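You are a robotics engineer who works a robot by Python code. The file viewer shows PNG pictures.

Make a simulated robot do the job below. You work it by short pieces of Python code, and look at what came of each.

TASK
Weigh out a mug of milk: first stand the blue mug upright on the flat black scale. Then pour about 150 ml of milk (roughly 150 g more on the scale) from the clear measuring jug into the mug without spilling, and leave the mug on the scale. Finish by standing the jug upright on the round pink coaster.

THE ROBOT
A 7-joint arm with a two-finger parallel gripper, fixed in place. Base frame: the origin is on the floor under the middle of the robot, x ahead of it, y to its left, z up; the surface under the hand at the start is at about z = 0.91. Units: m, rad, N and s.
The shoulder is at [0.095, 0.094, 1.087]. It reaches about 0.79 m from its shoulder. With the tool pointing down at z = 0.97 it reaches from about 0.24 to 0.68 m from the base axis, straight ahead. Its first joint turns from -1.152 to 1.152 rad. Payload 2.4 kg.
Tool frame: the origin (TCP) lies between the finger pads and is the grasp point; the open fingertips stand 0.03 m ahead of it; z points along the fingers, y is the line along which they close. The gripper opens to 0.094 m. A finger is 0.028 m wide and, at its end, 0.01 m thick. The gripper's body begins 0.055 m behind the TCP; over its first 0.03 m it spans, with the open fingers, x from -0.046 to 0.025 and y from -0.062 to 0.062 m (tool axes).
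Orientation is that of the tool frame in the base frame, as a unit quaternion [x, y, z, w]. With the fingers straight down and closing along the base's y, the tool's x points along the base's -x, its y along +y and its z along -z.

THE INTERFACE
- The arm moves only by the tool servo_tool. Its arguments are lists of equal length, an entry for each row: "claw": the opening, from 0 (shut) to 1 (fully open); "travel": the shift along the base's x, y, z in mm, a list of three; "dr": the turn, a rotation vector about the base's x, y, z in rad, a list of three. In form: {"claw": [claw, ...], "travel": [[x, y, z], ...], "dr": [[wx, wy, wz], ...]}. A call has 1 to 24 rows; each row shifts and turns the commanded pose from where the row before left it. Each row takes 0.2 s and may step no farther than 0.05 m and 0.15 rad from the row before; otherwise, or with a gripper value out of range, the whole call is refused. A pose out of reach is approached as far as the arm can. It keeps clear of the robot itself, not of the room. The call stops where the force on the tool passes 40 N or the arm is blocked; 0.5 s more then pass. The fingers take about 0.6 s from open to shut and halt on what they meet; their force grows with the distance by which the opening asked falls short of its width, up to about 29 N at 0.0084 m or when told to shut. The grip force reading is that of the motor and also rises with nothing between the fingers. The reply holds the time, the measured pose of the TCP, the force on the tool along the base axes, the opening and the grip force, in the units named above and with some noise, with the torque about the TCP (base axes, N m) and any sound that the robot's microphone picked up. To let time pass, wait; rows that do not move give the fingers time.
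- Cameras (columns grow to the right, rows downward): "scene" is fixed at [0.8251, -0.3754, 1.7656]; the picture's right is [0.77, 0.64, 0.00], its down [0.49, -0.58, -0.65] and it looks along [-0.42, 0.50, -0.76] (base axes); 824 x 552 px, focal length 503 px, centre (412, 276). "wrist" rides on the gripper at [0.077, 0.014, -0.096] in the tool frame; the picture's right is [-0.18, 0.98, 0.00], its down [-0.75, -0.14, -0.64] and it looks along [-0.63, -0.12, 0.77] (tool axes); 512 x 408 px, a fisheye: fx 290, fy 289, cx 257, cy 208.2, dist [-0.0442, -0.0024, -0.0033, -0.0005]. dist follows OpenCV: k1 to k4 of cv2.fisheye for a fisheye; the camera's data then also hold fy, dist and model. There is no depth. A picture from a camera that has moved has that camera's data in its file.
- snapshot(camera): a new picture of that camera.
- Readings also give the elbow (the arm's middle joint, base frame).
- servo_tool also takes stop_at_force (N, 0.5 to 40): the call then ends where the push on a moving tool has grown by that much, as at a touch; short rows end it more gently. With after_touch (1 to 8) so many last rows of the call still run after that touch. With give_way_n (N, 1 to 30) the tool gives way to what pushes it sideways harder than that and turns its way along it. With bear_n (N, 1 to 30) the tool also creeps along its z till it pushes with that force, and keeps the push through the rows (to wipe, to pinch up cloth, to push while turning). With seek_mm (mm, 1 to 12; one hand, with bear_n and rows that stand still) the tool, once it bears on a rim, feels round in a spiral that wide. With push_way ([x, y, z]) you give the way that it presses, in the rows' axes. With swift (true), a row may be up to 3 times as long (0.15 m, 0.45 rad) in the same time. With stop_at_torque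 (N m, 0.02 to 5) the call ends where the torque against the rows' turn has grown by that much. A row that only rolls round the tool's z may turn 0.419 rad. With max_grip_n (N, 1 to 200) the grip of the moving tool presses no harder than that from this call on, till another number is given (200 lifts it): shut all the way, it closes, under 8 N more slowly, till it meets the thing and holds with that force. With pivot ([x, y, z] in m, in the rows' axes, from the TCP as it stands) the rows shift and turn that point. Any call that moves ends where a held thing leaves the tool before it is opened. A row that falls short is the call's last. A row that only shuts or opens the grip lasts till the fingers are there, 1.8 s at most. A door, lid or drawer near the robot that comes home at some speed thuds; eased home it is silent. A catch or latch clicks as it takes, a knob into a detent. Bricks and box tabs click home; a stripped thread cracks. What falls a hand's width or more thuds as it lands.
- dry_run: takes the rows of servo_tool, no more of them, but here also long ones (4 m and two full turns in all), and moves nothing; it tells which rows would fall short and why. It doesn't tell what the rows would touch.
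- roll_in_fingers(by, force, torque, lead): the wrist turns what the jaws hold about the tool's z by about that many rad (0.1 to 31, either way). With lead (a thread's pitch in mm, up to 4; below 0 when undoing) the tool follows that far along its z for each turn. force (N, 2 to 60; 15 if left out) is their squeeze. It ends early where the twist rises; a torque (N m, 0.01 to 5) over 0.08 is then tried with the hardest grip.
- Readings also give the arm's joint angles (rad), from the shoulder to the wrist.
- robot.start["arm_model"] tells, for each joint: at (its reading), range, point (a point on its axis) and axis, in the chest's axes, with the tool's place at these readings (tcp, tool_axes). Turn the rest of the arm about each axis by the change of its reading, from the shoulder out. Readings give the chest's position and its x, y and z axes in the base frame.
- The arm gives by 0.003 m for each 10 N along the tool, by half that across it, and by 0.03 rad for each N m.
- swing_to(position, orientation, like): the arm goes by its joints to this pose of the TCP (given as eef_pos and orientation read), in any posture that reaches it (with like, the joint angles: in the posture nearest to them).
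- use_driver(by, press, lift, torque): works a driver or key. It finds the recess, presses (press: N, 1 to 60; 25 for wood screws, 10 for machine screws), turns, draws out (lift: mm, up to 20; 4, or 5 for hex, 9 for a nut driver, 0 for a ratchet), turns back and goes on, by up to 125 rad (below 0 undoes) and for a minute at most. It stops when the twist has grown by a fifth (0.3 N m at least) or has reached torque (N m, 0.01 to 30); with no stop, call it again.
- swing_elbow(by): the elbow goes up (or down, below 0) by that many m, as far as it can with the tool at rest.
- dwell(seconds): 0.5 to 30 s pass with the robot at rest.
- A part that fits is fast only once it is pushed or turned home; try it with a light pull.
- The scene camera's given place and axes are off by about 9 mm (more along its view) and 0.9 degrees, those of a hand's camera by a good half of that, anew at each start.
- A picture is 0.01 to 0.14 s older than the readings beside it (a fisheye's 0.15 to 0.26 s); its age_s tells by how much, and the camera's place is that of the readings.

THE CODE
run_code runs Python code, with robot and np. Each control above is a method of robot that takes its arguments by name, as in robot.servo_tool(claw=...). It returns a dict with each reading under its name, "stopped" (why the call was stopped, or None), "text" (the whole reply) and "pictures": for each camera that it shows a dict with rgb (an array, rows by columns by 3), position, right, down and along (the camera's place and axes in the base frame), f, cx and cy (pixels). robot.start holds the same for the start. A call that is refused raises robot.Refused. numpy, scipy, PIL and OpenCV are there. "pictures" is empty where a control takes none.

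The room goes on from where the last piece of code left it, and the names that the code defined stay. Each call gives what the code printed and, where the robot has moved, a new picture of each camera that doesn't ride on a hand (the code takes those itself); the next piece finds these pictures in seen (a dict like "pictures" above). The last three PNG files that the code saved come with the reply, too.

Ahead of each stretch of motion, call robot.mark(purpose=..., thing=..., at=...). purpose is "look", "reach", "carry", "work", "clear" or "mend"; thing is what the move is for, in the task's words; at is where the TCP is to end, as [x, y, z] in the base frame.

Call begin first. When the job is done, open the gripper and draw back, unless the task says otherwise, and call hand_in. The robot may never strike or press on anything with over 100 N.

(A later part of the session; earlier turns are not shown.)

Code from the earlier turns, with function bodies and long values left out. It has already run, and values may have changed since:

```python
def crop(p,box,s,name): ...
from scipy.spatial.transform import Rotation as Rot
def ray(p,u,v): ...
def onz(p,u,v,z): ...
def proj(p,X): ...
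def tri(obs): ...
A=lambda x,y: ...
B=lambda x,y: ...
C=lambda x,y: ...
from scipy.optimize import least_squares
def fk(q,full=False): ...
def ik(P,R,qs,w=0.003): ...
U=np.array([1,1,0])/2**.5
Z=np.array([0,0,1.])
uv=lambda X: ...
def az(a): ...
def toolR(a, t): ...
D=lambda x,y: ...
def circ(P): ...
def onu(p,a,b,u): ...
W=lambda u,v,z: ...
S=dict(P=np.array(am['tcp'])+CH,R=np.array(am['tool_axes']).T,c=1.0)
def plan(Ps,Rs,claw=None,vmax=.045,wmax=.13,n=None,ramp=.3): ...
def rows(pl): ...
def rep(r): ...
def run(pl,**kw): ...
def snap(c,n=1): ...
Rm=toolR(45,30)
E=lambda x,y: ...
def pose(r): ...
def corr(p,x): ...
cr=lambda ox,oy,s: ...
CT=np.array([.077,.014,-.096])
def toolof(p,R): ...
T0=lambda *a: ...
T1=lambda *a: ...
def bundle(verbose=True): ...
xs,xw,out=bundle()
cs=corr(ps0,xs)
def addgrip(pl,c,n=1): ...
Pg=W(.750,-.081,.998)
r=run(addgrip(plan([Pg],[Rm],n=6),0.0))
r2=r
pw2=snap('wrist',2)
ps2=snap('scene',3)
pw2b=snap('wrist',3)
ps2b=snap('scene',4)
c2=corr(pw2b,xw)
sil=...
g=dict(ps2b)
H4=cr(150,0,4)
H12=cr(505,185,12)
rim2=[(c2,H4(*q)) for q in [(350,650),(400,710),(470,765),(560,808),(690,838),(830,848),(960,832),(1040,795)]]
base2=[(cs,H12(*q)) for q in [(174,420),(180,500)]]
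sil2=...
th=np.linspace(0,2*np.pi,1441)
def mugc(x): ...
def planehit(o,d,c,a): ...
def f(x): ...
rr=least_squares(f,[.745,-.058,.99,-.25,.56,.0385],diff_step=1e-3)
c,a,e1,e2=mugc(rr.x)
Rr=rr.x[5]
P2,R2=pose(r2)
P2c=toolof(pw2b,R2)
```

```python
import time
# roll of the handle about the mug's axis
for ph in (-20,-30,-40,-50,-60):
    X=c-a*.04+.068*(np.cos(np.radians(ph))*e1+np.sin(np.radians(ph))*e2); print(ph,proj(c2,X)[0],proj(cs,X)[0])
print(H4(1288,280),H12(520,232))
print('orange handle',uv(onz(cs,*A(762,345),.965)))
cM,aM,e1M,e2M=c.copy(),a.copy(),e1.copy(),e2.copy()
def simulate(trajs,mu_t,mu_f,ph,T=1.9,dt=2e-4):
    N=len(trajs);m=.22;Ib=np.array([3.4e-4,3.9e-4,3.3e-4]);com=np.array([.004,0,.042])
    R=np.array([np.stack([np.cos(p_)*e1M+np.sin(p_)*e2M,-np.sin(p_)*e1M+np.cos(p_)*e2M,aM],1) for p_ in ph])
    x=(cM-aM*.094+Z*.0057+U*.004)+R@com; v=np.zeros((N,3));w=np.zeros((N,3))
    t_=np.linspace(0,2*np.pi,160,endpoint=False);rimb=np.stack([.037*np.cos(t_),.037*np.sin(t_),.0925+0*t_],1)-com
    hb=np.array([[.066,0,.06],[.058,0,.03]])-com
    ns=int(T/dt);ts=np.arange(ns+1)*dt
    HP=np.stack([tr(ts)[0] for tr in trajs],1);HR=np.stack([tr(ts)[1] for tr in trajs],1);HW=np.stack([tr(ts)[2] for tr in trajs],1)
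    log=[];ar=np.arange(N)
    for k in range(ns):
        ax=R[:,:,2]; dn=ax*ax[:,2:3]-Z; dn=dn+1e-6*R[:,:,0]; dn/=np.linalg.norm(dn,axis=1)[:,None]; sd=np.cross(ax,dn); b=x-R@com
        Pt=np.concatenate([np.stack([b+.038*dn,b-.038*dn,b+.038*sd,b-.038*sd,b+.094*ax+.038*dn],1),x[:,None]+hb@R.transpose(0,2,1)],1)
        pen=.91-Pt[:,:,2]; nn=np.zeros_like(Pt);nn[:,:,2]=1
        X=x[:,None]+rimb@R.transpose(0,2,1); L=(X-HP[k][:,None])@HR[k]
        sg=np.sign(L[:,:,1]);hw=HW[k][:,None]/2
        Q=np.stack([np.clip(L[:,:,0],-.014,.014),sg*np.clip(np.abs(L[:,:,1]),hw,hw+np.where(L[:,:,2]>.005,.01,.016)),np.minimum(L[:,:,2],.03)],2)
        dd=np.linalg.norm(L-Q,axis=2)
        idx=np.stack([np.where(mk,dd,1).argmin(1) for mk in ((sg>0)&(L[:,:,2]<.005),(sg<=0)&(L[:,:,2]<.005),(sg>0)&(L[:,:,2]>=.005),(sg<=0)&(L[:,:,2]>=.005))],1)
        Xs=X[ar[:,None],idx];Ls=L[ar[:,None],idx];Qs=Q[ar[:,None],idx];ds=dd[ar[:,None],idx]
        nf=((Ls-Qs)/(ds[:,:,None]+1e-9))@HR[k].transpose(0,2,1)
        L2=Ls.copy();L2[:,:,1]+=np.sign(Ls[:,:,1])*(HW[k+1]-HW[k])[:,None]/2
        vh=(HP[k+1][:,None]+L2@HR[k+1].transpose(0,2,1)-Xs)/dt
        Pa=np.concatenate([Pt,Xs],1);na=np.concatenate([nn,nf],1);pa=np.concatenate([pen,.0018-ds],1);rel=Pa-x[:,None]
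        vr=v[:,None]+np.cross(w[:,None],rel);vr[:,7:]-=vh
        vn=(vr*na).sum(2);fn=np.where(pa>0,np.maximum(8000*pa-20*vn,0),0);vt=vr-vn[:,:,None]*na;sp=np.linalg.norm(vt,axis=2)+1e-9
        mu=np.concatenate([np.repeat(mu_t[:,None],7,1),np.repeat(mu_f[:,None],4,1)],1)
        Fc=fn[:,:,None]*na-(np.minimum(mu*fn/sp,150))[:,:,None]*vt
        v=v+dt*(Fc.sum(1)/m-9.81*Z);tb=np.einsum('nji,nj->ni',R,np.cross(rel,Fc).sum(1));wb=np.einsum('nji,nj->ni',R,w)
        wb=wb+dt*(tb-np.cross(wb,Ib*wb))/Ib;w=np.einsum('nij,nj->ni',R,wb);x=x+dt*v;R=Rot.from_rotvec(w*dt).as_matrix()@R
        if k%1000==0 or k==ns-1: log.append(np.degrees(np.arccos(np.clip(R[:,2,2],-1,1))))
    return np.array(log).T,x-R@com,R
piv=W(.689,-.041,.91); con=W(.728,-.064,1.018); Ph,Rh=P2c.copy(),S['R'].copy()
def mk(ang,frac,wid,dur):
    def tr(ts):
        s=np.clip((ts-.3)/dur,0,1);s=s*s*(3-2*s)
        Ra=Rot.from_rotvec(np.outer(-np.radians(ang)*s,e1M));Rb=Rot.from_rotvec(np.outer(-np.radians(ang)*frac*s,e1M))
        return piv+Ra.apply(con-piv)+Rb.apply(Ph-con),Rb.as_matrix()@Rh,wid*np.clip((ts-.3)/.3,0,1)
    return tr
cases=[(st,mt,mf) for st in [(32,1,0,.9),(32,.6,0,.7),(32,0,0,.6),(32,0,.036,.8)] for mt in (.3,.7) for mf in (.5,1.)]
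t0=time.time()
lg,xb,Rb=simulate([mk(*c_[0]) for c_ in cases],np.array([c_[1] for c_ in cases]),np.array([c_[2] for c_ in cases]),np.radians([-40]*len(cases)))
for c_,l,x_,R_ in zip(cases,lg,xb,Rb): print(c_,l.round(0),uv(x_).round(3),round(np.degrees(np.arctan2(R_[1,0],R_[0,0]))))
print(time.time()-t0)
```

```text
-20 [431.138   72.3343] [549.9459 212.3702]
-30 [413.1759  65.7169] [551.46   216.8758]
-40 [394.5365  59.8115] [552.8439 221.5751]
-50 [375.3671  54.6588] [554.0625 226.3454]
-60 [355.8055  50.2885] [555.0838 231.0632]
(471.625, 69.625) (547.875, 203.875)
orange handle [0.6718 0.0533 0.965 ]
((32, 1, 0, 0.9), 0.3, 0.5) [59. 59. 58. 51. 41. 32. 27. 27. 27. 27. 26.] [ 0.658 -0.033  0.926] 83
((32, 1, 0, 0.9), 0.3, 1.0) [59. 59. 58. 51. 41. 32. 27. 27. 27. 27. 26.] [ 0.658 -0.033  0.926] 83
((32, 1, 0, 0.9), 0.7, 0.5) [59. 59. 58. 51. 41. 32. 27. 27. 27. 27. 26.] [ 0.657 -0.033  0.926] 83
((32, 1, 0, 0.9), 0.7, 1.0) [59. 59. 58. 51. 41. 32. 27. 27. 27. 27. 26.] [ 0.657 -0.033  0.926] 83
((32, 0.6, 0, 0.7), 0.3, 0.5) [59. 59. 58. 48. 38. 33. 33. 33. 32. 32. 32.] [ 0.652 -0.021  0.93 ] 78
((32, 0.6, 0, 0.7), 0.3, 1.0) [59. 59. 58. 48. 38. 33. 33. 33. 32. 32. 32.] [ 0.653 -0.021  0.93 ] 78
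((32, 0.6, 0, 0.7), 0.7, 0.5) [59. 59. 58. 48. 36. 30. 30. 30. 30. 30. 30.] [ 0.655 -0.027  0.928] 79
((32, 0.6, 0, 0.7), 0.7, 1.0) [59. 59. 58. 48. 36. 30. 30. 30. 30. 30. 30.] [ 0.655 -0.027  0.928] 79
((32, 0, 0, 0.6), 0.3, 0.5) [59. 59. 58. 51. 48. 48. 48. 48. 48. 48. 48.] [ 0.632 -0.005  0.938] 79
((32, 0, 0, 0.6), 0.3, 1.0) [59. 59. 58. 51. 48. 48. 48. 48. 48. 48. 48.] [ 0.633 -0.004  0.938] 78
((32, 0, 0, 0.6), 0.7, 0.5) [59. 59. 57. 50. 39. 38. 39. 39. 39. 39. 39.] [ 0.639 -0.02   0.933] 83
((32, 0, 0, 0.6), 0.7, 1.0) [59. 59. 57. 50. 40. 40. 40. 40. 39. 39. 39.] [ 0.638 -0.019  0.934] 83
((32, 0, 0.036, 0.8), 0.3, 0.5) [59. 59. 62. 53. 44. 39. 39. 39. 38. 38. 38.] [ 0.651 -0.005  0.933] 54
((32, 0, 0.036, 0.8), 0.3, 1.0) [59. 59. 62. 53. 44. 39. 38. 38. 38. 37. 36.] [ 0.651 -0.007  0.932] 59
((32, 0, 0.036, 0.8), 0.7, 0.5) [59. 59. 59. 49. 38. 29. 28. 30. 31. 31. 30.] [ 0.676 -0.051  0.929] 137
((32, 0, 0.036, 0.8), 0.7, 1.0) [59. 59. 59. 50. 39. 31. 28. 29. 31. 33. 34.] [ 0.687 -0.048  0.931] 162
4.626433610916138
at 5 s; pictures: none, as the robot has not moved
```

```python
for ph in (-10,0,10):
    X=c-a*.04+.068*(np.cos(np.radians(ph))*e1+np.sin(np.radians(ph))*e2); print(ph,proj(c2,X)[0],proj(cs,X)[0])
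oc=out['orange']
for q in (A(722,320),A(705,392)):
    o,d=ray(cs,*q); t=np.linspace(1.1,1.5,4001); X=o+np.outer(t,d); i=np.argmax(np.linalg.norm(X[:,:2]-oc[:2],axis=1)<.041); e=X[i]-oc[:3]; e[2]=0;e/=np.linalg.norm(e); print(uv(X[i]),'tip',uv(oc[:3]+.07*e))
def mk2(ang,yaw,dur,lift):
    def tr(ts):
        s=np.clip((ts-.3)/dur,0,1);s=s*s*(3-2*s); l=np.clip((ts-.3-dur*.85)/1.0,0,1);l=l*l*(3-2*l)
        Ra=Rot.from_rotvec(np.outer(np.radians(yaw)*s,Z))*Rot.from_rotvec(np.outer(-np.radians(ang)*s,e1M))
        return piv+Ra.apply(Ph-piv)+np.outer(l,W(*lift)),Ra.as_matrix()@Rh,0*ts
    return tr
cases=[(st,mt,mf) for st in [(28,0,1.2,(-.01,0,.035)),(28,14,1.2,(-.01,0,.035)),(28,25,1.2,(-.01,0,.035)),(24,14,1.2,(-.01,0,.035))] for mt in (.3,.8) for mf in (.5,1.)]
lg,xb,Rb=simulate([mk2(*c_[0]) for c_ in cases],np.array([c_[1] for c_ in cases]),np.array([c_[2] for c_ in cases]),np.radians([0]*len(cases)),T=3.0)
for c_,l,x_,R_ in zip(cases,lg,xb,Rb): print(c_[0][:2],c_[1:],l.round(0),uv(x_).round(3),round(np.degrees(np.arctan2(R_[1,0],R_[0,0]))),uv(x_+.068*R_[:,0])[:2].round(3))
for yaw in (0,14,25):
    HP,HR,_=mk2(28,yaw,1.2,(-.01,0,.035))(.3+np.arange(11)*.2); q=np.array(r2['joint angles'])
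    for P_,R_ in zip(HP,HR):
        q,e_,er=ik(P_,R_,q,.02); 
        print(yaw,q.round(2),uv(P_).round(3),'cam',uv(P_+R_@CT).round(3),'wrist',uv(fk(q,True)[2][5]).round(3))
```

```text
-10 [448.2604  79.608 ] [548.3404 208.1783]
0 [464.3585  87.4625] [546.685  204.4155]
10 [479.2162  95.794 ] [545.0238 201.1909]
[0.6439 0.054  0.9857] tip [0.649  0.0254 1.0034]
[0.6428 0.0537 0.9287] tip [0.647  0.025  1.0034]
(28, 0) (0.3, 0.5) [59. 59. 59. 55. 49. 42. 36. 32. 42. 51. 83. 90. 90. 90. 90. 90.] [ 0.648 -0.061  0.948] 159 [ 0.626 -0.01 ]
(28, 0) (0.3, 1.0) [59. 59. 59. 55. 49. 42. 36. 32. 42. 51. 83. 90. 90. 90. 90. 90.] [ 0.648 -0.062  0.948] 159 [ 0.626 -0.011]
(28, 0) (0.8, 0.5) [59. 59. 59. 55. 49. 42. 36. 32. 43. 51. 85. 90. 90. 90. 90. 90.] [ 0.649 -0.082  0.948] 161 [ 0.623 -0.028]
(28, 0) (0.8, 1.0) [59. 59. 59. 55. 49. 42. 36. 32. 43. 51. 85. 90. 90. 90. 90. 90.] [ 0.649 -0.081  0.948] 161 [ 0.623 -0.028]
(28, 14) (0.3, 0.5) [59. 59. 59. 55. 49. 42. 36. 32. 42. 51. 82. 90. 90. 90. 90. 90.] [ 0.655 -0.069  0.948] 173 [ 0.621 -0.026]
(28, 14) (0.3, 1.0) [59. 59. 59. 55. 49. 42. 36. 32. 42. 51. 82. 90. 90. 90. 90. 90.] [ 0.655 -0.07   0.948] 173 [ 0.621 -0.026]
(28, 14) (0.8, 0.5) [59. 59. 59. 55. 49. 42. 36. 32. 42. 53. 91. 90. 90. 90. 90. 88.] [ 0.65  -0.086  0.948] 173 [ 0.617 -0.044]
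(28, 14) (0.8, 1.0) [59. 59. 59. 55. 49. 42. 36. 32. 42. 53. 91. 90. 90. 90. 90. 88.] [ 0.651 -0.086  0.948] 173 [ 0.617 -0.044]
(28, 25) (0.3, 0.5) [59. 59. 59. 55. 49. 42. 36. 32. 42. 50. 82. 90. 90. 90. 90. 90.] [ 0.662 -0.074  0.948] -176 [ 0.62  -0.038]
(28, 25) (0.3, 1.0) [59. 59. 59. 55. 49. 42. 36. 32. 42. 50. 81. 90. 90. 90. 90. 90.] [ 0.662 -0.075  0.948] -175 [ 0.62  -0.039]
(28, 25) (0.8, 0.5) [59. 59. 59. 55. 49. 42. 36. 32. 42. 53. 91. 90. 90. 90. 90. 88.] [ 0.66  -0.092  0.948] -176 [ 0.619 -0.057]
(28, 25) (0.8, 1.0) [59. 59. 59. 55. 49. 42. 36. 32. 42. 53. 91. 90. 90. 90. 90. 88.] [ 0.66  -0.092  0.948] -176 [ 0.619 -0.057]
(24, 14) (0.3, 0.5) [59. 59. 59. 56. 51. 45. 40. 36. 43. 50. 47. 38. 44. 52. 69. 90.] [ 0.577 -0.048  0.948] 45 [ 0.644 -0.048]
(24, 14) (0.3, 1.0) [59. 59. 59. 56. 51. 45. 40. 36. 43. 49. 44. 40. 42. 38. 37. 25.] [ 0.609 -0.075  0.926] 62 [ 0.672 -0.056]
(24, 14) (0.8, 0.5) [59. 59. 59. 56. 51. 45. 40. 36. 42. 49. 63. 90. 90. 90. 90. 90.] [ 0.744 -0.151  0.948] 2 [ 0.755 -0.161]
(24, 14) (0.8, 1.0) [59. 59. 59. 56. 51. 45. 40. 36. 42. 49. 48. 39. 39. 21. 19. 15.] [ 0.631 -0.076  0.92 ] 57 [ 0.697 -0.062]
0 [-0.51 -0.19  1.04  0.91  0.07  0.68 -0.12] [ 0.75 -0.08  1.  ] cam [ 0.636 -0.066  1.045] wrist [ 0.651 -0.08   1.171]
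0 [-0.5  -0.21  1.    0.99  0.06  0.6  -0.12] [ 0.747 -0.079  1.002] cam [ 0.631 -0.065  1.043] wrist [ 0.642 -0.077  1.17 ]
0 [-0.48 -0.24  0.91  1.18  0.03  0.4  -0.1 ] [ 0.739 -0.077  1.008] cam [ 0.62  -0.062  1.038] wrist [ 0.62  -0.072  1.166]
0 [-0.51 -0.21  0.83  1.39 -0.03  0.16 -0.05] [ 0.727 -0.074  1.014] cam [ 0.606 -0.058  1.03 ] wrist [ 0.591 -0.065  1.157]
0 [-0.63 -0.07  0.76  1.57  0.01 -0.07 -0.12] [ 0.715 -0.071  1.019] cam [ 0.592 -0.055  1.02 ] wrist [ 0.563 -0.058  1.145]
0 [-0.66 -0.04  0.73  1.69  0.04 -0.25 -0.16] [ 0.706 -0.068  1.021] cam [ 0.583 -0.053  1.011] wrist [ 0.543 -0.053  1.133]
0 [-0.66 -0.04  0.72  1.73  0.04 -0.31 -0.17] [ 0.701 -0.067  1.025] cam [ 0.579 -0.052  1.01 ] wrist [ 0.535 -0.051  1.131]
0 [-0.66 -0.04  0.69  1.74  0.04 -0.3  -0.17] [ 0.698 -0.067  1.033] cam [ 0.576 -0.052  1.019] wrist [ 0.532 -0.051  1.139]
0 [-0.66 -0.03  0.66  1.76  0.05 -0.28 -0.17] [ 0.695 -0.067  1.043] cam [ 0.573 -0.052  1.029] wrist [ 0.529 -0.051  1.15 ]
0 [-0.66 -0.03  0.63  1.76  0.05 -0.26 -0.17] [ 0.693 -0.067  1.052] cam [ 0.571 -0.052  1.038] wrist [ 0.527 -0.051  1.159]
0 [-0.66 -0.03  0.62  1.77  0.05 -0.25 -0.17] [ 0.692 -0.067  1.057] cam [ 0.57  -0.052  1.042] wrist [ 0.526 -0.051  1.163]
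14 [-0.51 -0.19  1.04  0.91  0.07  0.68 -0.12] [ 0.75 -0.08  1.  ] cam [ 0.636 -0.066  1.045] wrist [ 0.651 -0.08   1.171]
14 [-0.49 -0.22  1.    0.98  0.08  0.6  -0.15] [ 0.748 -0.078  1.002] cam [ 0.632 -0.066  1.043] wrist [ 0.643 -0.078  1.17 ]
14 [-0.44 -0.29  0.93  1.15  0.12  0.42 -0.23] [ 0.741 -0.074  1.008] cam [ 0.621 -0.066  1.038] wrist [ 0.622 -0.076  1.166]
14 [-0.28 -0.48  0.87  1.29  0.24  0.22 -0.38] [ 0.731 -0.069  1.014] cam [ 0.608 -0.068  1.03 ] wrist [ 0.595 -0.076  1.157]
14 [ 0.08 -0.91  0.91  1.27  0.39  0.09 -0.53] [ 0.72  -0.066  1.019] cam [ 0.596 -0.072  1.02 ] wrist [ 0.569 -0.08   1.145]
14 [ 0.45 -1.31  1.02  1.09  0.5   0.08 -0.66] [ 0.711 -0.064  1.021] cam [ 0.588 -0.076  1.011] wrist [ 0.55  -0.085  1.134]
14 [ 0.6  -1.47  1.08  0.99  0.56  0.09 -0.72] [ 0.707 -0.064  1.025] cam [ 0.585 -0.078  1.01 ] wrist [ 0.542 -0.087  1.131]
14 [ 0.59 -1.46  1.05  1.01  0.55  0.09 -0.72] [ 0.704 -0.064  1.033] cam [ 0.582 -0.078  1.019] wrist [ 0.539 -0.087  1.139]
14 [ 0.58 -1.45  1.01  1.05  0.54  0.09 -0.7 ] [ 0.702 -0.064  1.043] cam [ 0.579 -0.078  1.029] wrist [ 0.536 -0.087  1.15 ]
14 [ 0.57 -1.44  0.98  1.08  0.53  0.1  -0.69] [ 0.699 -0.064  1.052] cam [ 0.577 -0.078  1.038] wrist [ 0.534 -0.087  1.159]
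14 [ 0.56 -1.43  0.96  1.09  0.52  0.1  -0.69] [ 0.698 -0.064  1.057] cam [ 0.576 -0.078  1.042] wrist [ 0.532 -0.087  1.163]
25 [-0.51 -0.19  1.04  0.91  0.07  0.68 -0.12] [ 0.75 -0.08  1.  ] cam [ 0.636 -0.066  1.045] wrist [ 0.651 -0.08   1.171]
25 [-0.49 -0.22  1.    0.98  0.09  0.6  -0.17] [ 0.748 -0.077  1.002] cam [ 0.632 -0.066  1.043] wrist [ 0.644 -0.079  1.17 ]
25 [-0.4  -0.32  0.94  1.12  0.18  0.44 -0.32] [ 0.743 -0.071  1.008] cam [ 0.622 -0.069  1.038] wrist [ 0.624 -0.079  1.166]
25 [-0.17 -0.6   0.91  1.21  0.41  0.28 -0.6 ] [ 0.734 -0.065  1.014] cam [ 0.611 -0.076  1.03 ] wrist [ 0.598 -0.085  1.157]
25 [ 0.23 -1.05  0.99  1.1   0.71  0.24 -0.94] [ 0.723 -0.061  1.019] cam [ 0.602 -0.085  1.02 ] wrist [ 0.575 -0.096  1.145]
25 [ 0.52 -1.35  1.1   0.92  0.92  0.28 -1.18] [ 0.715 -0.06   1.021] cam [ 0.596 -0.093  1.011] wrist [ 0.56  -0.109  1.133]
25 [ 0.63 -1.45  1.14  0.85  0.99  0.3  -1.27] [ 0.711 -0.06   1.025] cam [ 0.594 -0.097  1.01 ] wrist [ 0.553 -0.115  1.131]
25 [ 0.63 -1.45  1.12  0.87  0.98  0.31 -1.26] [ 0.708 -0.06   1.033] cam [ 0.591 -0.097  1.019] wrist [ 0.551 -0.115  1.139]
25 [ 0.63 -1.45  1.08  0.9   0.97  0.31 -1.25] [ 0.705 -0.06   1.043] cam [ 0.588 -0.097  1.029] wrist [ 0.548 -0.115  1.15 ]
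25 [ 0.63 -1.44  1.06  0.92  0.95  0.31 -1.23] [ 0.703 -0.06   1.052] cam [ 0.586 -0.097  1.038] wrist [ 0.545 -0.115  1.159]
25 [ 0.62 -1.44  1.04  0.93  0.95  0.31 -1.22] [ 0.702 -0.06   1.057] cam [ 0.584 -0.097  1.042] wrist [ 0.544 -0.115  1.163]
at 5 s; pictures: none, as the robot has not moved
```

```python
cM=c-U*.0078   # with the model's own shift: rim just touching the finger's side
X=(cM+Z*.0057+U*.004-aM*.0015)+.037*(np.outer(np.cos(th),e1M)+np.outer(np.sin(th),e2M)); L=(X-Ph)@Rh
print(L[(np.abs(L[:,1])<.016)&(L[:,2]<.005),0].min(),L[(np.abs(L[:,1])<.01)&(L[:,2]>.005)&(L[:,2]<.03),0].min())
piv=cM+Z*.0057+U*.004-aM*.094-e2M*.038; print(uv(piv))
def mk3(ang,frac,yaw,dur,lift,t1=.85):
    def tr(ts):
        s=np.clip((ts-.3)/dur,0,1);s=s*s*(3-2*s); l=np.clip((ts-.3-dur*t1)/1.0,0,1);l=l*l*(3-2*l)
        Ra=Rot.from_rotvec(np.outer(np.radians(yaw)*s,Z))*Rot.from_rotvec(np.outer(-np.radians(ang)*s,e1M)); Rb=Rot.from_rotvec(Ra.as_rotvec()*frac)
        return piv+Ra.apply(con-piv)+Rb.apply(Ph-con)+np.outer(l,W(*lift)),Rb.as_matrix()@Rh,0*ts
    return tr
LF=(-.01,0,.035)
cases=[(st,mt,mf) for st in [(0,1,0,1.2,(0,0,0)),(28,1,0,1.2,LF),(28,1,14,1.2,LF),(33,1,0,1.2,LF),(33,1,14,1.2,LF),(33,.8,0,1.0,LF)] for mt in (.3,.8) for mf in (.5,1.)]
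lg,xb,Rb=simulate([mk3(*c_[0]) for c_ in cases],np.array([c_[1] for c_ in cases]),np.array([c_[2] for c_ in cases]),np.radians([3]*len(cases)),T=3.0)
for c_,l,x_,R_ in zip(cases,lg,xb,Rb): print(c_[0][:3],c_[1:],l.round(0),uv(x_).round(3),round(np.degrees(np.arctan2(R_[1,0],R_[0,0]))),uv(x_+.068*R_[:,0])[:2].round(3))
```

```text
0.017125672913201346 0.018646343340514238
[ 0.6816 -0.041   0.9102]
(0, 1, 0) (0.3, 0.5) [59. 62. 63. 64. 64. 64. 65. 65. 65. 65. 66. 66. 66. 67. 67. 68.] [0.691 0.001 0.945] 49 [0.743 0.004]
(0, 1, 0) (0.3, 1.0) [59. 62. 63. 63. 63. 64. 64. 64. 65. 65. 65. 65. 66. 66. 66. 67.] [ 0.69  -0.001  0.945] 50 [0.744 0.004]
(0, 1, 0) (0.8, 0.5) [59. 62. 63. 63. 63. 64. 64. 64. 65. 65. 65. 66. 66. 66. 67. 67.] [0.692 0.001 0.945] 48 [0.744 0.003]
(0, 1, 0) (0.8, 1.0) [59. 62. 63. 63. 63. 64. 64. 64. 64. 65. 65. 65. 66. 66. 66. 66.] [ 0.69  -0.001  0.945] 50 [0.744 0.004]
(28, 1, 0) (0.3, 0.5) [59. 62. 63. 61. 57. 54. 51. 50. 51. 53. 56. 91. 90. 90. 90. 90.] [ 0.709 -0.032  0.948] 37 [ 0.765 -0.04 ]
(28, 1, 0) (0.3, 1.0) [59. 62. 62. 60. 57. 53. 50. 49. 50. 52. 58. 90. 90. 90. 90. 90.] [ 0.702 -0.034  0.948] 42 [ 0.758 -0.037]
(28, 1, 0) (0.8, 0.5) [59. 62. 62. 60. 57. 53. 51. 49. 51. 53. 55. 89. 90. 90. 90. 90.] [ 0.638 -0.016  0.948] 37 [ 0.682 -0.022]
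(28, 1, 0) (0.8, 1.0) [59. 62. 62. 60. 57. 53. 50. 49. 50. 52. 57. 90. 90. 90. 90. 90.] [ 0.692 -0.025  0.948] 46 [ 0.751 -0.024]
(28, 1, 14) (0.3, 0.5) [59. 62. 63. 60. 56. 52. 49. 48. 49. 51. 52. 68. 90. 90. 90. 90.] [ 0.688 -0.023  0.948] 36 [ 0.755 -0.034]
(28, 1, 14) (0.3, 1.0) [59. 62. 62. 60. 56. 51. 48. 47. 48. 50. 51. 75. 90. 90. 90. 90.] [ 0.708 -0.032  0.948] 46 [ 0.764 -0.031]
(28, 1, 14) (0.8, 0.5) [59. 62. 62. 60. 56. 52. 49. 47. 49. 50. 52. 65. 90. 90. 90. 90.] [ 0.604 -0.     0.948] -146 [0.583 0.004]
(28, 1, 14) (0.8, 1.0) [59. 62. 62. 60. 55. 51. 48. 47. 48. 50. 51. 79. 90. 90. 90. 88.] [ 0.698 -0.024  0.948] 50 [ 0.752 -0.019]
(33, 1, 0) (0.3, 0.5) [59. 62. 63. 60. 56. 52. 49. 48. 50. 51. 55. 89. 90. 90. 90. 90.] [ 0.71  -0.037  0.948] 26 [ 0.763 -0.055]
(33, 1, 0) (0.3, 1.0) [59. 62. 62. 60. 56. 51. 48. 47. 48. 50. 55. 90. 90. 90. 90. 90.] [ 0.708 -0.042  0.948] 31 [ 0.762 -0.055]
(33, 1, 0) (0.8, 0.5) [59. 62. 62. 60. 56. 52. 49. 47. 49. 51. 54. 94. 90. 90. 90. 90.] [ 0.649 -0.009  0.948] 27 [ 0.699 -0.025]
(33, 1, 0) (0.8, 1.0) [59. 62. 62. 59. 55. 51. 48. 46. 48. 50. 56. 90. 90. 90. 90. 89.] [ 0.697 -0.027  0.948] 37 [ 0.752 -0.035]
(33, 1, 14) (0.3, 0.5) [59. 62. 63. 60. 55. 51. 47. 46. 47. 49. 51. 77. 90. 90. 90. 90.] [ 0.691 -0.017  0.948] 20 [ 0.753 -0.045]
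(33, 1, 14) (0.3, 1.0) [59. 62. 62. 59. 55. 50. 47. 45. 46. 48. 49. 76. 90. 90. 90. 90.] [ 0.713 -0.041  0.948] 21 [ 0.764 -0.064]
(33, 1, 14) (0.8, 0.5) [59. 62. 62. 59. 55. 50. 47. 45. 47. 49. 51. 75. 90. 90. 90. 90.] [0.637 0.016 0.948] 19 [0.648 0.01 ]
(33, 1, 14) (0.8, 1.0) [59. 62. 62. 59. 54. 50. 47. 45. 46. 48. 49. 80. 90. 90. 90. 90.] [ 0.669 -0.012  0.948] 23 [ 0.73  -0.036]
(33, 0.8, 0) (0.3, 0.5) [59. 62. 62. 59. 54. 49. 47. 48. 50. 52. 55. 90. 90. 90. 90. 89.] [ 0.709 -0.034  0.948] 7 [ 0.752 -0.068]
(33, 0.8, 0) (0.3, 1.0) [59. 62. 62. 58. 53. 49. 46. 47. 50. 51. 54. 90. 90. 90. 90. 90.] [ 0.706 -0.04   0.948] 23 [ 0.757 -0.061]
(33, 0.8, 0) (0.8, 0.5) [59. 62. 62. 59. 54. 49. 47. 48. 50. 52. 55. 93. 90. 90. 90. 90.] [0.639 0.019 0.948] 11 [0.652 0.01 ]
(33, 0.8, 0) (0.8, 1.0) [59. 62. 62. 58. 53. 49. 46. 47. 49. 51. 55. 91. 90. 90. 90. 89.] [ 0.698 -0.027  0.948] 27 [ 0.749 -0.044]
at 5 s; pictures: none, as the robot has not moved
```

```python
from scipy.ndimage import uniform_filter1d
def cross(a,b): return np.stack([a[...,1]*b[...,2]-a[...,2]*b[...,1],a[...,2]*b[...,0]-a[...,0]*b[...,2],a[...,0]*b[...,1]-a[...,1]*b[...,0]],-1)
def fq(L,hw):
    sg=np.where(L[...,1]>0,1.,-1.)
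    return np.stack([np.clip(L[...,0],-.014,.014),sg*np.clip(np.abs(L[...,1]),hw,hw+np.where(L[...,2]>.005,.01,.016)),np.minimum(L[...,2],.03)],-1),sg
t_=np.linspace(0,2*np.pi,150,endpoint=False);RIMB=np.stack([.037*np.cos(t_),.037*np.sin(t_),.0925+0*t_],1)
def sample(rng):
    dy=rng.normal(0,.0015);yaw=np.radians(rng.normal(-13,2));ph=np.radians(rng.normal(3,3))
    def st(x):
        c_,a_,e1_,e2_=mugc([x[0],-.0565+dy,0,yaw,x[1]]);b=c_-a_*.094;b[2]=.9099+.038*e2_[2]
        R=np.stack([np.cos(ph)*e1_+np.sin(ph)*e2_,-np.sin(ph)*e1_+np.cos(ph)*e2_,a_],1);return b,R
    def g(x):
        b,R=st(x);L=(b+RIMB@R.T-Ph)@Rh;Q,_=fq(L,0);m=np.linalg.norm((L-Q)[:,1:],axis=1)<.0004
        m1=m&(L[:,2]<.005);m2=m&(L[:,2]>=.005)
        return [L[m1,0].min()-.0158,(L[m2,0].min()-.0158) if m2.any() else 0]
    x=least_squares(g,[.741,.57],diff_step=1e-3).x;b,R=st(x);n=rng.choice([16,24,32,400,400])
    return dict(b=b,R=R,n=n,p0=-np.pi/2-ph+np.pi/n,mt=rng.uniform(.3,.9),mf=rng.uniform(.5,1.3),com=np.array([rng.uniform(.002,.005),0,rng.uniform(.038,.047)]),el=np.degrees(x[1]))
def sim2(Sm,trs,T,dt=2.5e-4):
    ns=int(T/dt);ts=np.arange(ns+1)*dt;H=[tr(ts) for tr in trs]
    HP_,HR_,HW_=[np.stack([h[i] for h in H],1) for i in range(3)]
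    ti=np.repeat(np.arange(len(trs)),len(Sm));g=lambda k:np.array([s[k] for s in Sm]*len(trs));N=len(ti);ar=np.arange(N)[:,None]
    R=g('R');com=g('com');x=g('b')+np.einsum('nij,nj->ni',R,com);stp=2*np.pi/g('n');p0=g('p0');m=.22;Ib=np.array([3.4e-4,3.9e-4,3.3e-4])
    mu=np.concatenate([np.repeat(g('mt')[:,None],7,1),np.repeat(g('mf')[:,None],4,1)],1);v=np.zeros((N,3));w=v.copy();an=np.zeros((N,11,3));log=[]
    for k in range(ns):
        HP,HR,HW=HP_[k][ti],HR_[k][ti],HW_[k][ti];b=x-np.einsum('nij,nj->ni',R,com)
        lo=np.arctan2(-R[:,2,1],-R[:,2,0]);j=np.floor((lo-p0)/stp);a0=p0+j*stp
        aa=np.stack([a0,a0+stp,lo+1.57,lo+3.14,lo-1.57,lo],1);Bp=np.stack([.038*np.cos(aa),.038*np.sin(aa),0*aa],2);Bp[:,5,2]=.094
        Bp=np.concatenate([Bp,np.tile([[[.068,0,.055]]],(N,1,1))],1);Pt=b[:,None]+Bp@R.transpose(0,2,1)
        L=((b-HP)[:,None]@HR)+RIMB@(R.transpose(0,2,1)@HR);Q,sg=fq(L,HW[:,None]/2);df=L-Q;dd=np.sqrt(np.einsum('nij,nij->ni',df,df));up=L[:,:,2]<.005
        idx=np.stack([np.where(mk_,dd,1).argmin(1) for mk_ in ((sg>0)&up,(sg<0)&up,(sg>0)&~up,(sg<0)&~up)],1)
        Ls=L[ar,idx];ds=dd[ar,idx];HT=HR.transpose(0,2,1);Xs=HP[:,None]+Ls@HT;nf=(df[ar,idx]/(ds[:,:,None]+1e-9))@HT
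        L2=Ls.copy();L2[:,:,1]+=sg[ar,idx]*(HW_[k+1][ti]-HW)[:,None]/2;vh=(HP_[k+1][ti][:,None]+L2@HR_[k+1][ti].transpose(0,2,1)-Xs)/dt
        na=np.concatenate([np.tile(Z,(N,7,1)),nf],1);pa=np.concatenate([.91-Pt[:,:,2],.0018-ds],1);rel=np.concatenate([Pt,Xs],1)-x[:,None]
        vr=v[:,None]+cross(w[:,None],rel);vr[:,7:]-=vh;vn=(vr*na).sum(2);fn=np.where(pa>0,np.maximum(8000*pa-40*vn,0),0);vt=vr-vn[:,:,None]*na
        an+=vt*dt;an-=(an*na).sum(2)[:,:,None]*na;lim=mu*fn
        an*=np.minimum(1,lim/(6000*np.linalg.norm(an,axis=2)+1e-12))[:,:,None];ft=-6000*an-20*vt;ft*=np.minimum(1,lim/(np.linalg.norm(ft,axis=2)+1e-12))[:,:,None]
        Fc=fn[:,:,None]*na+ft;v=v+dt*(Fc.sum(1)/m-9.81*Z);tb=np.einsum('nji,nj->ni',R,cross(rel,Fc).sum(1));wb=np.einsum('nji,nj->ni',R,w)
        wb=wb+dt*(tb-cross(wb,Ib*wb))/Ib;w=np.einsum('nij,nj->ni',R,wb);x=x+dt*v;R=Rot.from_rotvec(w*dt).as_matrix()@R
        if k%800==0 or k==ns-1: log.append(np.degrees(np.arccos(np.clip(R[:,2,2],-1,1))))
    sh=(len(trs),len(Sm));return np.array(log).T.reshape(*sh,-1),b.reshape(*sh,3),R.reshape(*sh,3,3)
rng=np.random.default_rng(0);Sm=[sample(rng) for i in range(80)];t0=time.time()
lg,bb,RR=sim2(Sm,[lambda ts:(np.tile(Ph,(len(ts),1)),np.tile(Rh,(len(ts),1,1)),0*ts)],.7)
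mv=np.array([np.degrees(Rot.from_matrix(R_@s['R'].T).magnitude()) for R_,s in zip(RR[0],Sm)])
for n in (16,24,32,400): print(n,[(round(s['mf'],1),round(s['el']),round(m_)) for s,m_ in zip(Sm,mv) if s['n']==n])
print(time.time()-t0)
```

```text
16 [(1.2, 32, 52), (1.2, 33, 53), (0.5, 33, 53), (1.1, 32, 54), (1.1, 33, 59), (1.3, 32, 1), (0.6, 32, 60), (0.7, 32, 67), (1.3, 32, 55), (0.8, 33, 52), (0.6, 32, 57), (1.0, 32, 62), (1.0, 32, 62), (1.0, 32, 65), (1.0, 32, 62), (0.6, 33, 54), (0.8, 32, 59), (1.3, 32, 54), (1.0, 32, 52)]
24 [(1.3, 32, 62), (0.8, 32, 65), (1.3, 32, 62), (1.2, 33, 58), (0.9, 33, 49), (0.9, 32, 58), (0.8, 32, 61), (1.2, 32, 54), (0.7, 32, 61), (1.2, 32, 53), (1.1, 32, 61)]
32 [(0.7, 32, 53), (0.9, 33, 67), (0.9, 32, 48), (1.3, 32, 52), (1.2, 32, 58), (0.7, 32, 61), (0.9, 33, 57), (0.9, 33, 48), (1.1, 32, 52), (1.1, 32, 57), (0.8, 32, 56), (1.1, 32, 62), (1.3, 33, 49), (1.1, 32, 66)]
400 [(1.0, 32, 61), (1.0, 33, 53), (1.1, 32, 62), (1.2, 33, 53), (1.1, 32, 61), (1.0, 32, 48), (1.0, 32, 72), (0.6, 32, 60), (1.0, 33, 52), (1.1, 32, 65), (0.8, 32, 68), (0.9, 32, 53), (0.6, 32, 60), (0.9, 32, 57), (0.9, 32, 63), (0.8, 32, 55), (1.1, 32, 64), (0.6, 33, 52), (0.7, 32, 59), (0.7, 32, 72), (1.3, 32, 59), (1.3, 32, 60), (0.8, 32, 64), (1.3, 32, 59), (0.6, 32, 65), (0.9, 32, 64), (0.8, 32, 58), (1.0, 32, 52), (0.8, 32, 63), (1.1, 33, 57), (1.1, 32, 55), (0.6, 32, 58), (0.5, 32, 57), (0.8, 33, 56), (1.2, 32, 56), (0.7, 32, 52)]
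2.619065046310425
at 5 s; pictures: none, as the robot has not moved
```

```python
piv=W(.688,-.042,.91);con=W(.727,-.064,1.02)
def wp(x,s):
    ang,frac,dv,dz,rz,rx=x[:6]
    Ra=Rot.from_rotvec(np.outer(-np.radians(ang)*s,e1M));Rb=Rot.from_rotvec(Ra.as_rotvec()*frac)*Rot.from_rotvec(np.outer(s,np.radians(rz)*Rh[:,2]+np.radians(rx)*Rh[:,0]))
    return piv+Ra.apply(con-piv)+Rb.apply(Ph-con)+np.outer(s,W(0,dv,dz)),Rb.as_matrix()@Rh
def ramp(ts,t0,dur):
    dt=ts[1]-ts[0];n=int(.15/dt);k=np.ones(n)/n;s=np.clip((ts-t0)/dur,0,1);return np.convolve(np.convolve(s,k)[:len(ts)],k)[:len(ts)]
def mk4(x,dur):
    def tr(ts):
        P,R=wp(x,ramp(ts,0,dur));return P+np.outer(ramp(ts,dur,.6),W(-.01,0,.04)),R,0*ts
    return tr
Sm2=Sm[:10];cases=[((ang,fr,dv,0,rz,0),dur) for ang in (34,42) for fr in (1,.8) for dv in (0,-.02) for rz in (0,-15,15) for dur in (.4,.8)]
t0=time.time();lg,bb,RR=sim2(Sm2,[mk4(*c_) for c_ in cases],2.2)
for c_,l,b_,R_ in zip(cases,lg,bb,RR):
    ok=l[:,-1]<20;print(c_,ok.sum(),np.median(l,0).round(0),uv(b_[ok].mean(0)).round(3) if ok.any() else '',np.degrees(np.arctan2(R_[ok,1,0],R_[ok,0,0])).round()[:4])
print(time.time()-t0)
```

```text
((34, 1, 0, 0, 0, 0), 0.4) 10 [58. 54. 42. 26. 13.  6.  2.  0.  0.  0.  0.  0.] [ 0.663 -0.006  0.91 ] [176.  62.  65.  84.]
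((34, 1, 0, 0, 0, 0), 0.8) 9 [58. 57. 51. 45. 40. 35.  9. 16.  6.  3.  0.  0.] [ 0.667 -0.     0.91 ] [71. 90. 58. 78.]
((34, 1, 0, 0, -15, 0), 0.4) 9 [58. 54. 42. 26. 10.  3.  1.  0.  0.  0.  0.  0.] [ 0.662 -0.006  0.91 ] [129.  63.  90.  81.]
((34, 1, 0, 0, -15, 0), 0.8) 9 [58. 57. 51. 45. 40. 34.  9. 15.  2.  1.  0.  0.] [ 0.665 -0.002  0.91 ] [82. 93. 61. 85.]
((34, 1, 0, 0, 15, 0), 0.4) 10 [58. 54. 42. 28. 10.  3.  0.  0.  0.  0.  0.  0.] [ 0.665 -0.005  0.91 ] [140.  63.  93.  85.]
((34, 1, 0, 0, 15, 0), 0.8) 9 [58. 57. 51. 45. 40. 35. 11. 13.  2.  1.  0.  0.] [0.668 0.002 0.91 ] [55. 86. 69. 81.]
((34, 1, -0.02, 0, 0, 0), 0.4) 3 [58. 55. 48. 45. 51. 63. 90. 90. 90. 90. 90. 90.] [ 0.661 -0.016  0.91 ] [ 84. 107.  17.]
((34, 1, -0.02, 0, 0, 0), 0.8) 2 [58. 57. 53. 51. 50. 51. 54. 85. 90. 90. 90. 90.] [ 0.671 -0.013  0.91 ] [113.  62.]
((34, 1, -0.02, 0, -15, 0), 0.4) 3 [58. 55. 48. 46. 51. 66. 90. 90. 90. 90. 90. 90.] [ 0.661 -0.012  0.91 ] [ 10. 104.   2.]
((34, 1, -0.02, 0, -15, 0), 0.8) 2 [58. 57. 53. 52. 50. 51. 54. 90. 90. 90. 90. 90.] [ 0.675 -0.016  0.91 ] [89. 61.]
((34, 1, -0.02, 0, 15, 0), 0.4) 3 [58. 55. 47. 46. 50. 55. 90. 90. 90. 90. 90. 90.] [ 0.655 -0.02   0.91 ] [ 91. 117.  31.]
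((34, 1, -0.02, 0, 15, 0), 0.8) 1 [58. 57. 53. 51. 50. 51. 53. 73. 90. 90. 90. 90.] [ 0.679 -0.004  0.91 ] [93.]
((34, 0.8, 0, 0, 0, 0), 0.4) 10 [58. 54. 42. 26.  4.  4.  0.  0.  0.  0.  0.  0.] [ 0.671 -0.006  0.91 ] [159.  44.  89.  75.]
((34, 0.8, 0, 0, 0, 0), 0.8) 10 [58. 57. 51. 45. 40. 34.  7.  8.  2.  0.  0.  0.] [0.669 0.003 0.911] [68. 96. 71. 73.]
((34, 0.8, 0, 0, -15, 0), 0.4) 10 [58. 54. 42. 24.  7.  1.  0.  0.  0.  0.  0.  0.] [ 0.665 -0.006  0.91 ] [163.  52.  98.  83.]
((34, 0.8, 0, 0, -15, 0), 0.8) 10 [58. 57. 51. 45. 40. 33.  7. 11.  1.  0.  0.  0.] [ 0.668 -0.     0.91 ] [ 64. 104.  71.  82.]
((34, 0.8, 0, 0, 15, 0), 0.4) 10 [58. 54. 42. 29.  5.  5.  2.  0.  0.  0.  0.  0.] [ 0.674 -0.004  0.91 ] [69. 36. 87. 72.]
((34, 0.8, 0, 0, 15, 0), 0.8) 9 [58. 57. 51. 45. 40. 34.  6.  9.  2.  0.  0.  0.] [0.672 0.002 0.91 ] [57. 89. 72. 59.]
((34, 0.8, -0.02, 0, 0, 0), 0.4) 4 [58. 55. 47. 45. 50. 53. 79. 90. 90. 90. 90. 90.] [ 0.672 -0.012  0.91 ] [ 56. 108. 112.  74.]
((34, 0.8, -0.02, 0, 0, 0), 0.8) 1 [58. 57. 53. 52. 50. 51. 54. 57. 90. 90. 90. 90.] [ 0.693 -0.006  0.91 ] [35.]
((34, 0.8, -0.02, 0, -15, 0), 0.4) 5 [58. 55. 47. 43. 37. 39. 52. 64. 65. 59. 56. 51.] [ 0.676 -0.005  0.912] [ 72.  86. -78. 105.]
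((34, 0.8, -0.02, 0, -15, 0), 0.8) 2 [58. 57. 53. 52. 50. 50. 54. 61. 90. 90. 90. 90.] [ 0.68  -0.007  0.91 ] [100.  38.]
((34, 0.8, -0.02, 0, 15, 0), 0.4) 3 [58. 55. 47. 46. 50. 52. 72. 90. 90. 90. 90. 90.] [ 0.667 -0.029  0.91 ] [ 87. 152.  63.]
((34, 0.8, -0.02, 0, 15, 0), 0.8) 1 [58. 57. 53. 52. 50. 51. 53. 56. 90. 90. 90. 90.] [ 0.693 -0.005  0.91 ] [39.]
((42, 1, 0, 0, 0, 0), 0.4) 10 [58. 53. 37. 17.  5.  2.  0.  0.  0.  0.  0.  0.] [ 0.66  -0.011  0.911] [179. 110.  83.  87.]
((42, 1, 0, 0, 0, 0), 0.8) 9 [58. 56. 49. 42. 33. 28.  5.  1.  0.  0.  0.  0.] [ 0.666 -0.003  0.91 ] [ 89.  72.  75. 101.]
((42, 1, 0, 0, -15, 0), 0.4) 10 [58. 53. 37. 16.  8.  2.  0.  0.  0.  0.  0.  0.] [ 0.656 -0.012  0.911] [-172.  110.   83.   79.]
((42, 1, 0, 0, -15, 0), 0.8) 10 [58. 56. 49. 42. 34. 29.  3.  1.  0.  0.  0.  0.] [ 0.667 -0.003  0.91 ] [ 86.  74.  68. 103.]
((42, 1, 0, 0, 15, 0), 0.4) 10 [58. 53. 37. 21.  8.  1.  0.  0.  0.  0.  0.  0.] [ 0.659 -0.01   0.911] [105. 100.  67.  88.]
((42, 1, 0, 0, 15, 0), 0.8) 9 [58. 56. 49. 41. 34. 29.  7.  2.  0.  0.  0.  0.] [ 0.666 -0.003  0.91 ] [73. 71. 75. 77.]
((42, 1, -0.02, 0, 0, 0), 0.4) 7 [58. 54. 43. 34. 16. 21. 12.  8.  1.  0.  0.  0.] [ 0.657 -0.015  0.91 ] [161.  48.  90.  64.]
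((42, 1, -0.02, 0, 0, 0), 0.8) 3 [58. 57. 51. 49. 48. 48. 52. 70. 90. 90. 90. 90.] [ 0.67  -0.014  0.91 ] [  2. 128. 105.]
((42, 1, -0.02, 0, -15, 0), 0.4) 7 [58. 54. 43. 36. 22. 20. 11.  5.  1.  0.  0.  0.] [ 0.657 -0.014  0.91 ] [142.  39.  91.  86.]
((42, 1, -0.02, 0, -15, 0), 0.8) 3 [58. 57. 51. 49. 47. 48. 52. 79. 90. 90. 90. 90.] [ 0.665 -0.012  0.91 ] [-26. 128. 101.]
((42, 1, -0.02, 0, 15, 0), 0.4) 7 [58. 54. 43. 35. 12.  8.  7.  1.  0.  0.  0.  0.] [ 0.658 -0.015  0.91 ] [107.  82.  90.  86.]
((42, 1, -0.02, 0, 15, 0), 0.8) 3 [58. 57. 51. 49. 48. 48. 52. 65. 90. 90. 90. 90.] [ 0.672 -0.013  0.91 ] [-18. 120. 110.]
((42, 0.8, 0, 0, 0, 0), 0.4) 10 [58. 53. 37. 23.  4.  0.  0.  0.  0.  0.  0.  0.] [ 0.67  -0.011  0.91 ] [105.  31. 107.  72.]
((42, 0.8, 0, 0, 0, 0), 0.8) 10 [58. 56. 49. 42. 33. 27.  5.  1.  0.  0.  0.  0.] [0.675 0.    0.911] [78. 77. 74. 72.]
((42, 0.8, 0, 0, -15, 0), 0.4) 10 [58. 53. 37. 19.  5.  0.  0.  0.  0.  0.  0.  0.] [ 0.666 -0.012  0.91 ] [124.  44.  91.  72.]
((42, 0.8, 0, 0, -15, 0), 0.8) 10 [58. 56. 49. 41. 31. 24.  5.  0.  0.  0.  0.  0.] [ 0.673 -0.     0.91 ] [80. 79. 54. 66.]
((42, 0.8, 0, 0, 15, 0), 0.4) 10 [58. 53. 37. 23.  5.  3.  0.  0.  0.  0.  0.  0.] [ 0.674 -0.014  0.91 ] [106.  21.  96.  86.]
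((42, 0.8, 0, 0, 15, 0), 0.8) 9 [58. 56. 49. 42. 34. 26.  4.  2.  1.  0.  0.  0.] [ 0.679 -0.007  0.91 ] [68. 16. 53. 65.]
((42, 0.8, -0.02, 0, 0, 0), 0.4) 8 [58. 54. 43. 34. 11. 15.  6.  1.  0.  0.  0.  0.] [ 0.664 -0.01   0.91 ] [154. 101. 108.  83.]
((42, 0.8, -0.02, 0, 0, 0), 0.8) 3 [58. 57. 51. 49. 47. 47. 51. 54. 89. 90. 90. 90.] [ 0.665 -0.014  0.91 ] [ 25. 118. 112.]
((42, 0.8, -0.02, 0, -15, 0), 0.4) 9 [58. 54. 43. 33.  9.  9.  6.  2.  0.  0.  0.  0.] [ 0.67  -0.007  0.91 ] [143. 111.  76.  89.]
((42, 0.8, -0.02, 0, -15, 0), 0.8) 3 [58. 57. 51. 48. 46. 45. 50. 55. 90. 90. 90. 90.] [ 0.671 -0.012  0.91 ] [ 20. 106. 101.]
((42, 0.8, -0.02, 0, 15, 0), 0.4) 6 [58. 54. 43. 35.  7. 19. 14.  8.  3.  0.  0.  0.] [ 0.671 -0.01   0.91 ] [71. 92. 76. 75.]
((42, 0.8, -0.02, 0, 15, 0), 0.8) 3 [58. 57. 51. 49. 47. 48. 51. 53. 77. 90. 90. 90.] [ 0.667 -0.011  0.91 ] [  6. 110. 111.]
48.98558473587036
at 5 s; pictures: none, as the robot has not moved
```

```python
qn=np.array(r2['joint angles']);Pf,Rf=fk(qn);off=S['P']-Pf;print(off,Rot.from_matrix(Rf@Rh.T).as_rotvec())
def inplane(P,R,q):
    fr=[1,2,3,5,6]
    def f(y):
        q_=q.copy();q_[fr]=y;p_,R_=fk(q_);return np.r_[(p_+off-P)*30,Rot.from_matrix(R_@R.T).as_rotvec()]
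    q_=q.copy();q_[fr]=least_squares(f,q[fr]).x;return q_
def build(ang,fr,dv,ss):
    P,R=wp((ang,fr,dv,0,0,0),np.array(ss));P=P+(S['P']-Ph)
    P=np.r_[P,[P[-1]+W(-.003,0,.010),P[-1]+W(-.005,0,.025)]];R=np.r_[R,[R[-1]]*2];q=qn.copy();R2_=[Rh]
    for P_,R_ in zip(P[1:],R[1:]): q=inplane(P_,R_,q);R2_.append(fk(q)[1])
    return P,Rot.from_matrix(np.array(R2_)),np.zeros(len(P)-1)
def trof(pl):
    def tr(ts):
        n=len(pl[2]);k=np.ones(600)/600;sm=lambda y:np.convolve(np.convolve(np.interp(ts,np.arange(n+1)*.2,y),k)[:len(ts)],k)[:len(ts)]
        rv=(pl[1]*pl[1][0].inv()).as_rotvec();dp=pl[0]-pl[0][0]
        return Ph+np.stack([sm(y) for y in dp.T],1),Rot.from_rotvec(np.stack([sm(y) for y in rv.T],1)).as_matrix()@Rh,0*ts
    return tr
cases=[(40,fr,dv,ss) for fr in (.8,.9) for dv in (-.004,0,.006) for ss in ([0,.36,.72,1],[0,.45,.85,1])]
pls=[build(*c_) for c_ in cases];lg,bb,RR=sim2(Sm[:40],[trof(x) for x in pls],2.0)
for c_,l,b_,R_ in zip(cases,lg,bb,RR):
    ok=l[:,-1]<20;print(c_,ok.sum(),np.median(l,0).round(0),uv(b_[ok].mean(0)).round(3),b_[ok].std(0).round(3))
pl=pls[2];print(robot.dry_run(**rows(pl))['text']);print([uv(x).round(3) for x in pl[0]],np.linalg.norm(rows(pl)['dr'],axis=1),uv(pl[0][3]-pl[1][3].as_matrix()[:,2]*.198),uv(pl[0][3]+pl[1][3].apply(CT)))
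```

```text
[ 0.0013 -0.0017 -0.0015] [-0.0031  0.0017  0.0042]
(40, 0.8, -0.004, [0, 0.36, 0.72, 1]) 39 [58. 55. 45. 32. 25.  4.  7.  2.  0.  0.  0.] [ 0.678 -0.016  0.912] [0.021 0.027 0.004]
(40, 0.8, -0.004, [0, 0.45, 0.85, 1]) 39 [58. 54. 41. 30. 25.  5.  6.  4.  2.  1.  1.] [ 0.674 -0.03   0.914] [0.027 0.028 0.005]
(40, 0.8, 0, [0, 0.36, 0.72, 1]) 36 [58. 55. 44. 32. 24.  4.  7.  1.  0.  0.  0.] [ 0.674 -0.014  0.912] [0.02  0.022 0.004]
(40, 0.8, 0, [0, 0.45, 0.85, 1]) 37 [58. 54. 40. 28. 23.  5.  7.  3.  1.  1.  1.] [ 0.673 -0.027  0.914] [0.025 0.027 0.005]
(40, 0.8, 0.006, [0, 0.36, 0.72, 1]) 36 [58. 55. 42. 30. 23.  3.  4.  1.  0.  0.  0.] [ 0.672 -0.01   0.911] [0.015 0.022 0.003]
(40, 0.8, 0.006, [0, 0.45, 0.85, 1]) 29 [58. 53. 38. 26. 20.  5.  7.  2.  1.  1.  1.] [ 0.672 -0.018  0.912] [0.02  0.022 0.004]
(40, 0.9, -0.004, [0, 0.36, 0.72, 1]) 40 [58. 55. 44. 31. 22.  8.  2.  0.  0.  0.  0.] [ 0.665 -0.012  0.911] [0.012 0.027 0.002]
(40, 0.9, -0.004, [0, 0.45, 0.85, 1]) 39 [58. 54. 41. 27. 20.  7.  1.  0.  0.  0.  0.] [ 0.663 -0.018  0.91 ] [0.012 0.027 0.   ]
(40, 0.9, 0, [0, 0.36, 0.72, 1]) 38 [58. 55. 44. 29. 21.  7.  2.  0.  0.  0.  0.] [ 0.665 -0.012  0.91 ] [0.011 0.025 0.001]
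(40, 0.9, 0, [0, 0.45, 0.85, 1]) 39 [58. 54. 40. 26. 19.  6.  1.  0.  0.  0.  0.] [ 0.668 -0.021  0.911] [0.018 0.026 0.002]
(40, 0.9, 0.006, [0, 0.36, 0.72, 1]) 38 [58. 55. 42. 28. 19.  7.  1.  0.  0.  0.  0.] [ 0.664 -0.013  0.91 ] [0.012 0.021 0.001]
(40, 0.9, 0.006, [0, 0.45, 0.85, 1]) 37 [58. 53. 38. 25. 18.  6.  1.  0.  0.  0.  0.] [ 0.669 -0.018  0.91 ] [0.015 0.023 0.001]
every row is in reach
[array([ 0.75 , -0.081,  0.998]), array([ 0.726, -0.075,  1.011]), array([ 0.699, -0.068,  1.017]), array([ 0.678, -0.063,  1.017]), array([ 0.675, -0.063,  1.027]), array([ 0.673, -0.063,  1.042])] [0.2009 0.201  0.1565 0.0006 0.0013] [ 0.5043 -0.0509  1.1115] [ 0.557  -0.0506  0.9942]
at 5 s; pictures: scene
```

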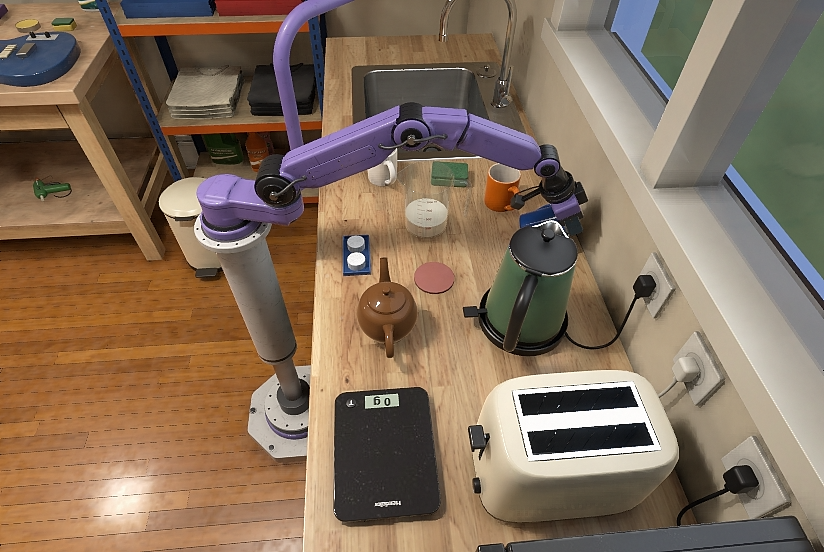

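```python
pl=pls[6];print(cases[6]);d=robot.dry_run(**rows(pl));print(d['text'])
assert 'every row' in d['text']
robot.mark(purpose='mend',thing='blue mug',at=pl[0][-1].tolist())
r3=run(pl,swift=True);print(r3['text'])
pw3=snap('wrist');pw3=snap('wrist',3);crop(pw3,(0,0,512,408),3,'a.png');ps3=snap('scene',4);crop(ps3,(470,140,600,270),8,'b.png')
```

```text
(40, 0.9, -0.004, [0, 0.36, 0.72, 1])
every row is in reach
t 6.8 stop None uvz [ 0.6725 -0.0655  1.0441] err mm [-1.5381  0.5495 -0.383 ] rot err [0.003  0.0018 0.0045] 
 F [-0.5, 0.5, -0.1] T [-0.02, -0.02, 0.01] w 0.0003 g 19.5 q [-0.597, -0.112, 0.637, 1.934, -0.007, -0.571, -0.136]
time_s: 6.8
eef_pos: [0.5218, 0.4292, 1.0441]
orientation: [-0.348, 0.765, 0.153, 0.519]
contact_force: [-0.5, 0.5, -0.1]
ft_torque: [-0.02, -0.02, 0.01]
width: 0.0003
grasp_force: 19.5
joint angles: [-0.597, -0.112, 0.637, 1.934, -0.007, -0.571, -0.136]
elbow: [0.26, 0.2023, 1.3406]
joints allow a turn about the tool's z of: [3.316, -2.967]
chest position: [-0.0001, 0.0004, 1.1196]
chest axes: [[1.0, 0.0, 0.0], [0.0, 1.0, 0.0], [0.0, 0.0, 1.0]]
at 7 s; pictures: scene, a.png, b.png
```

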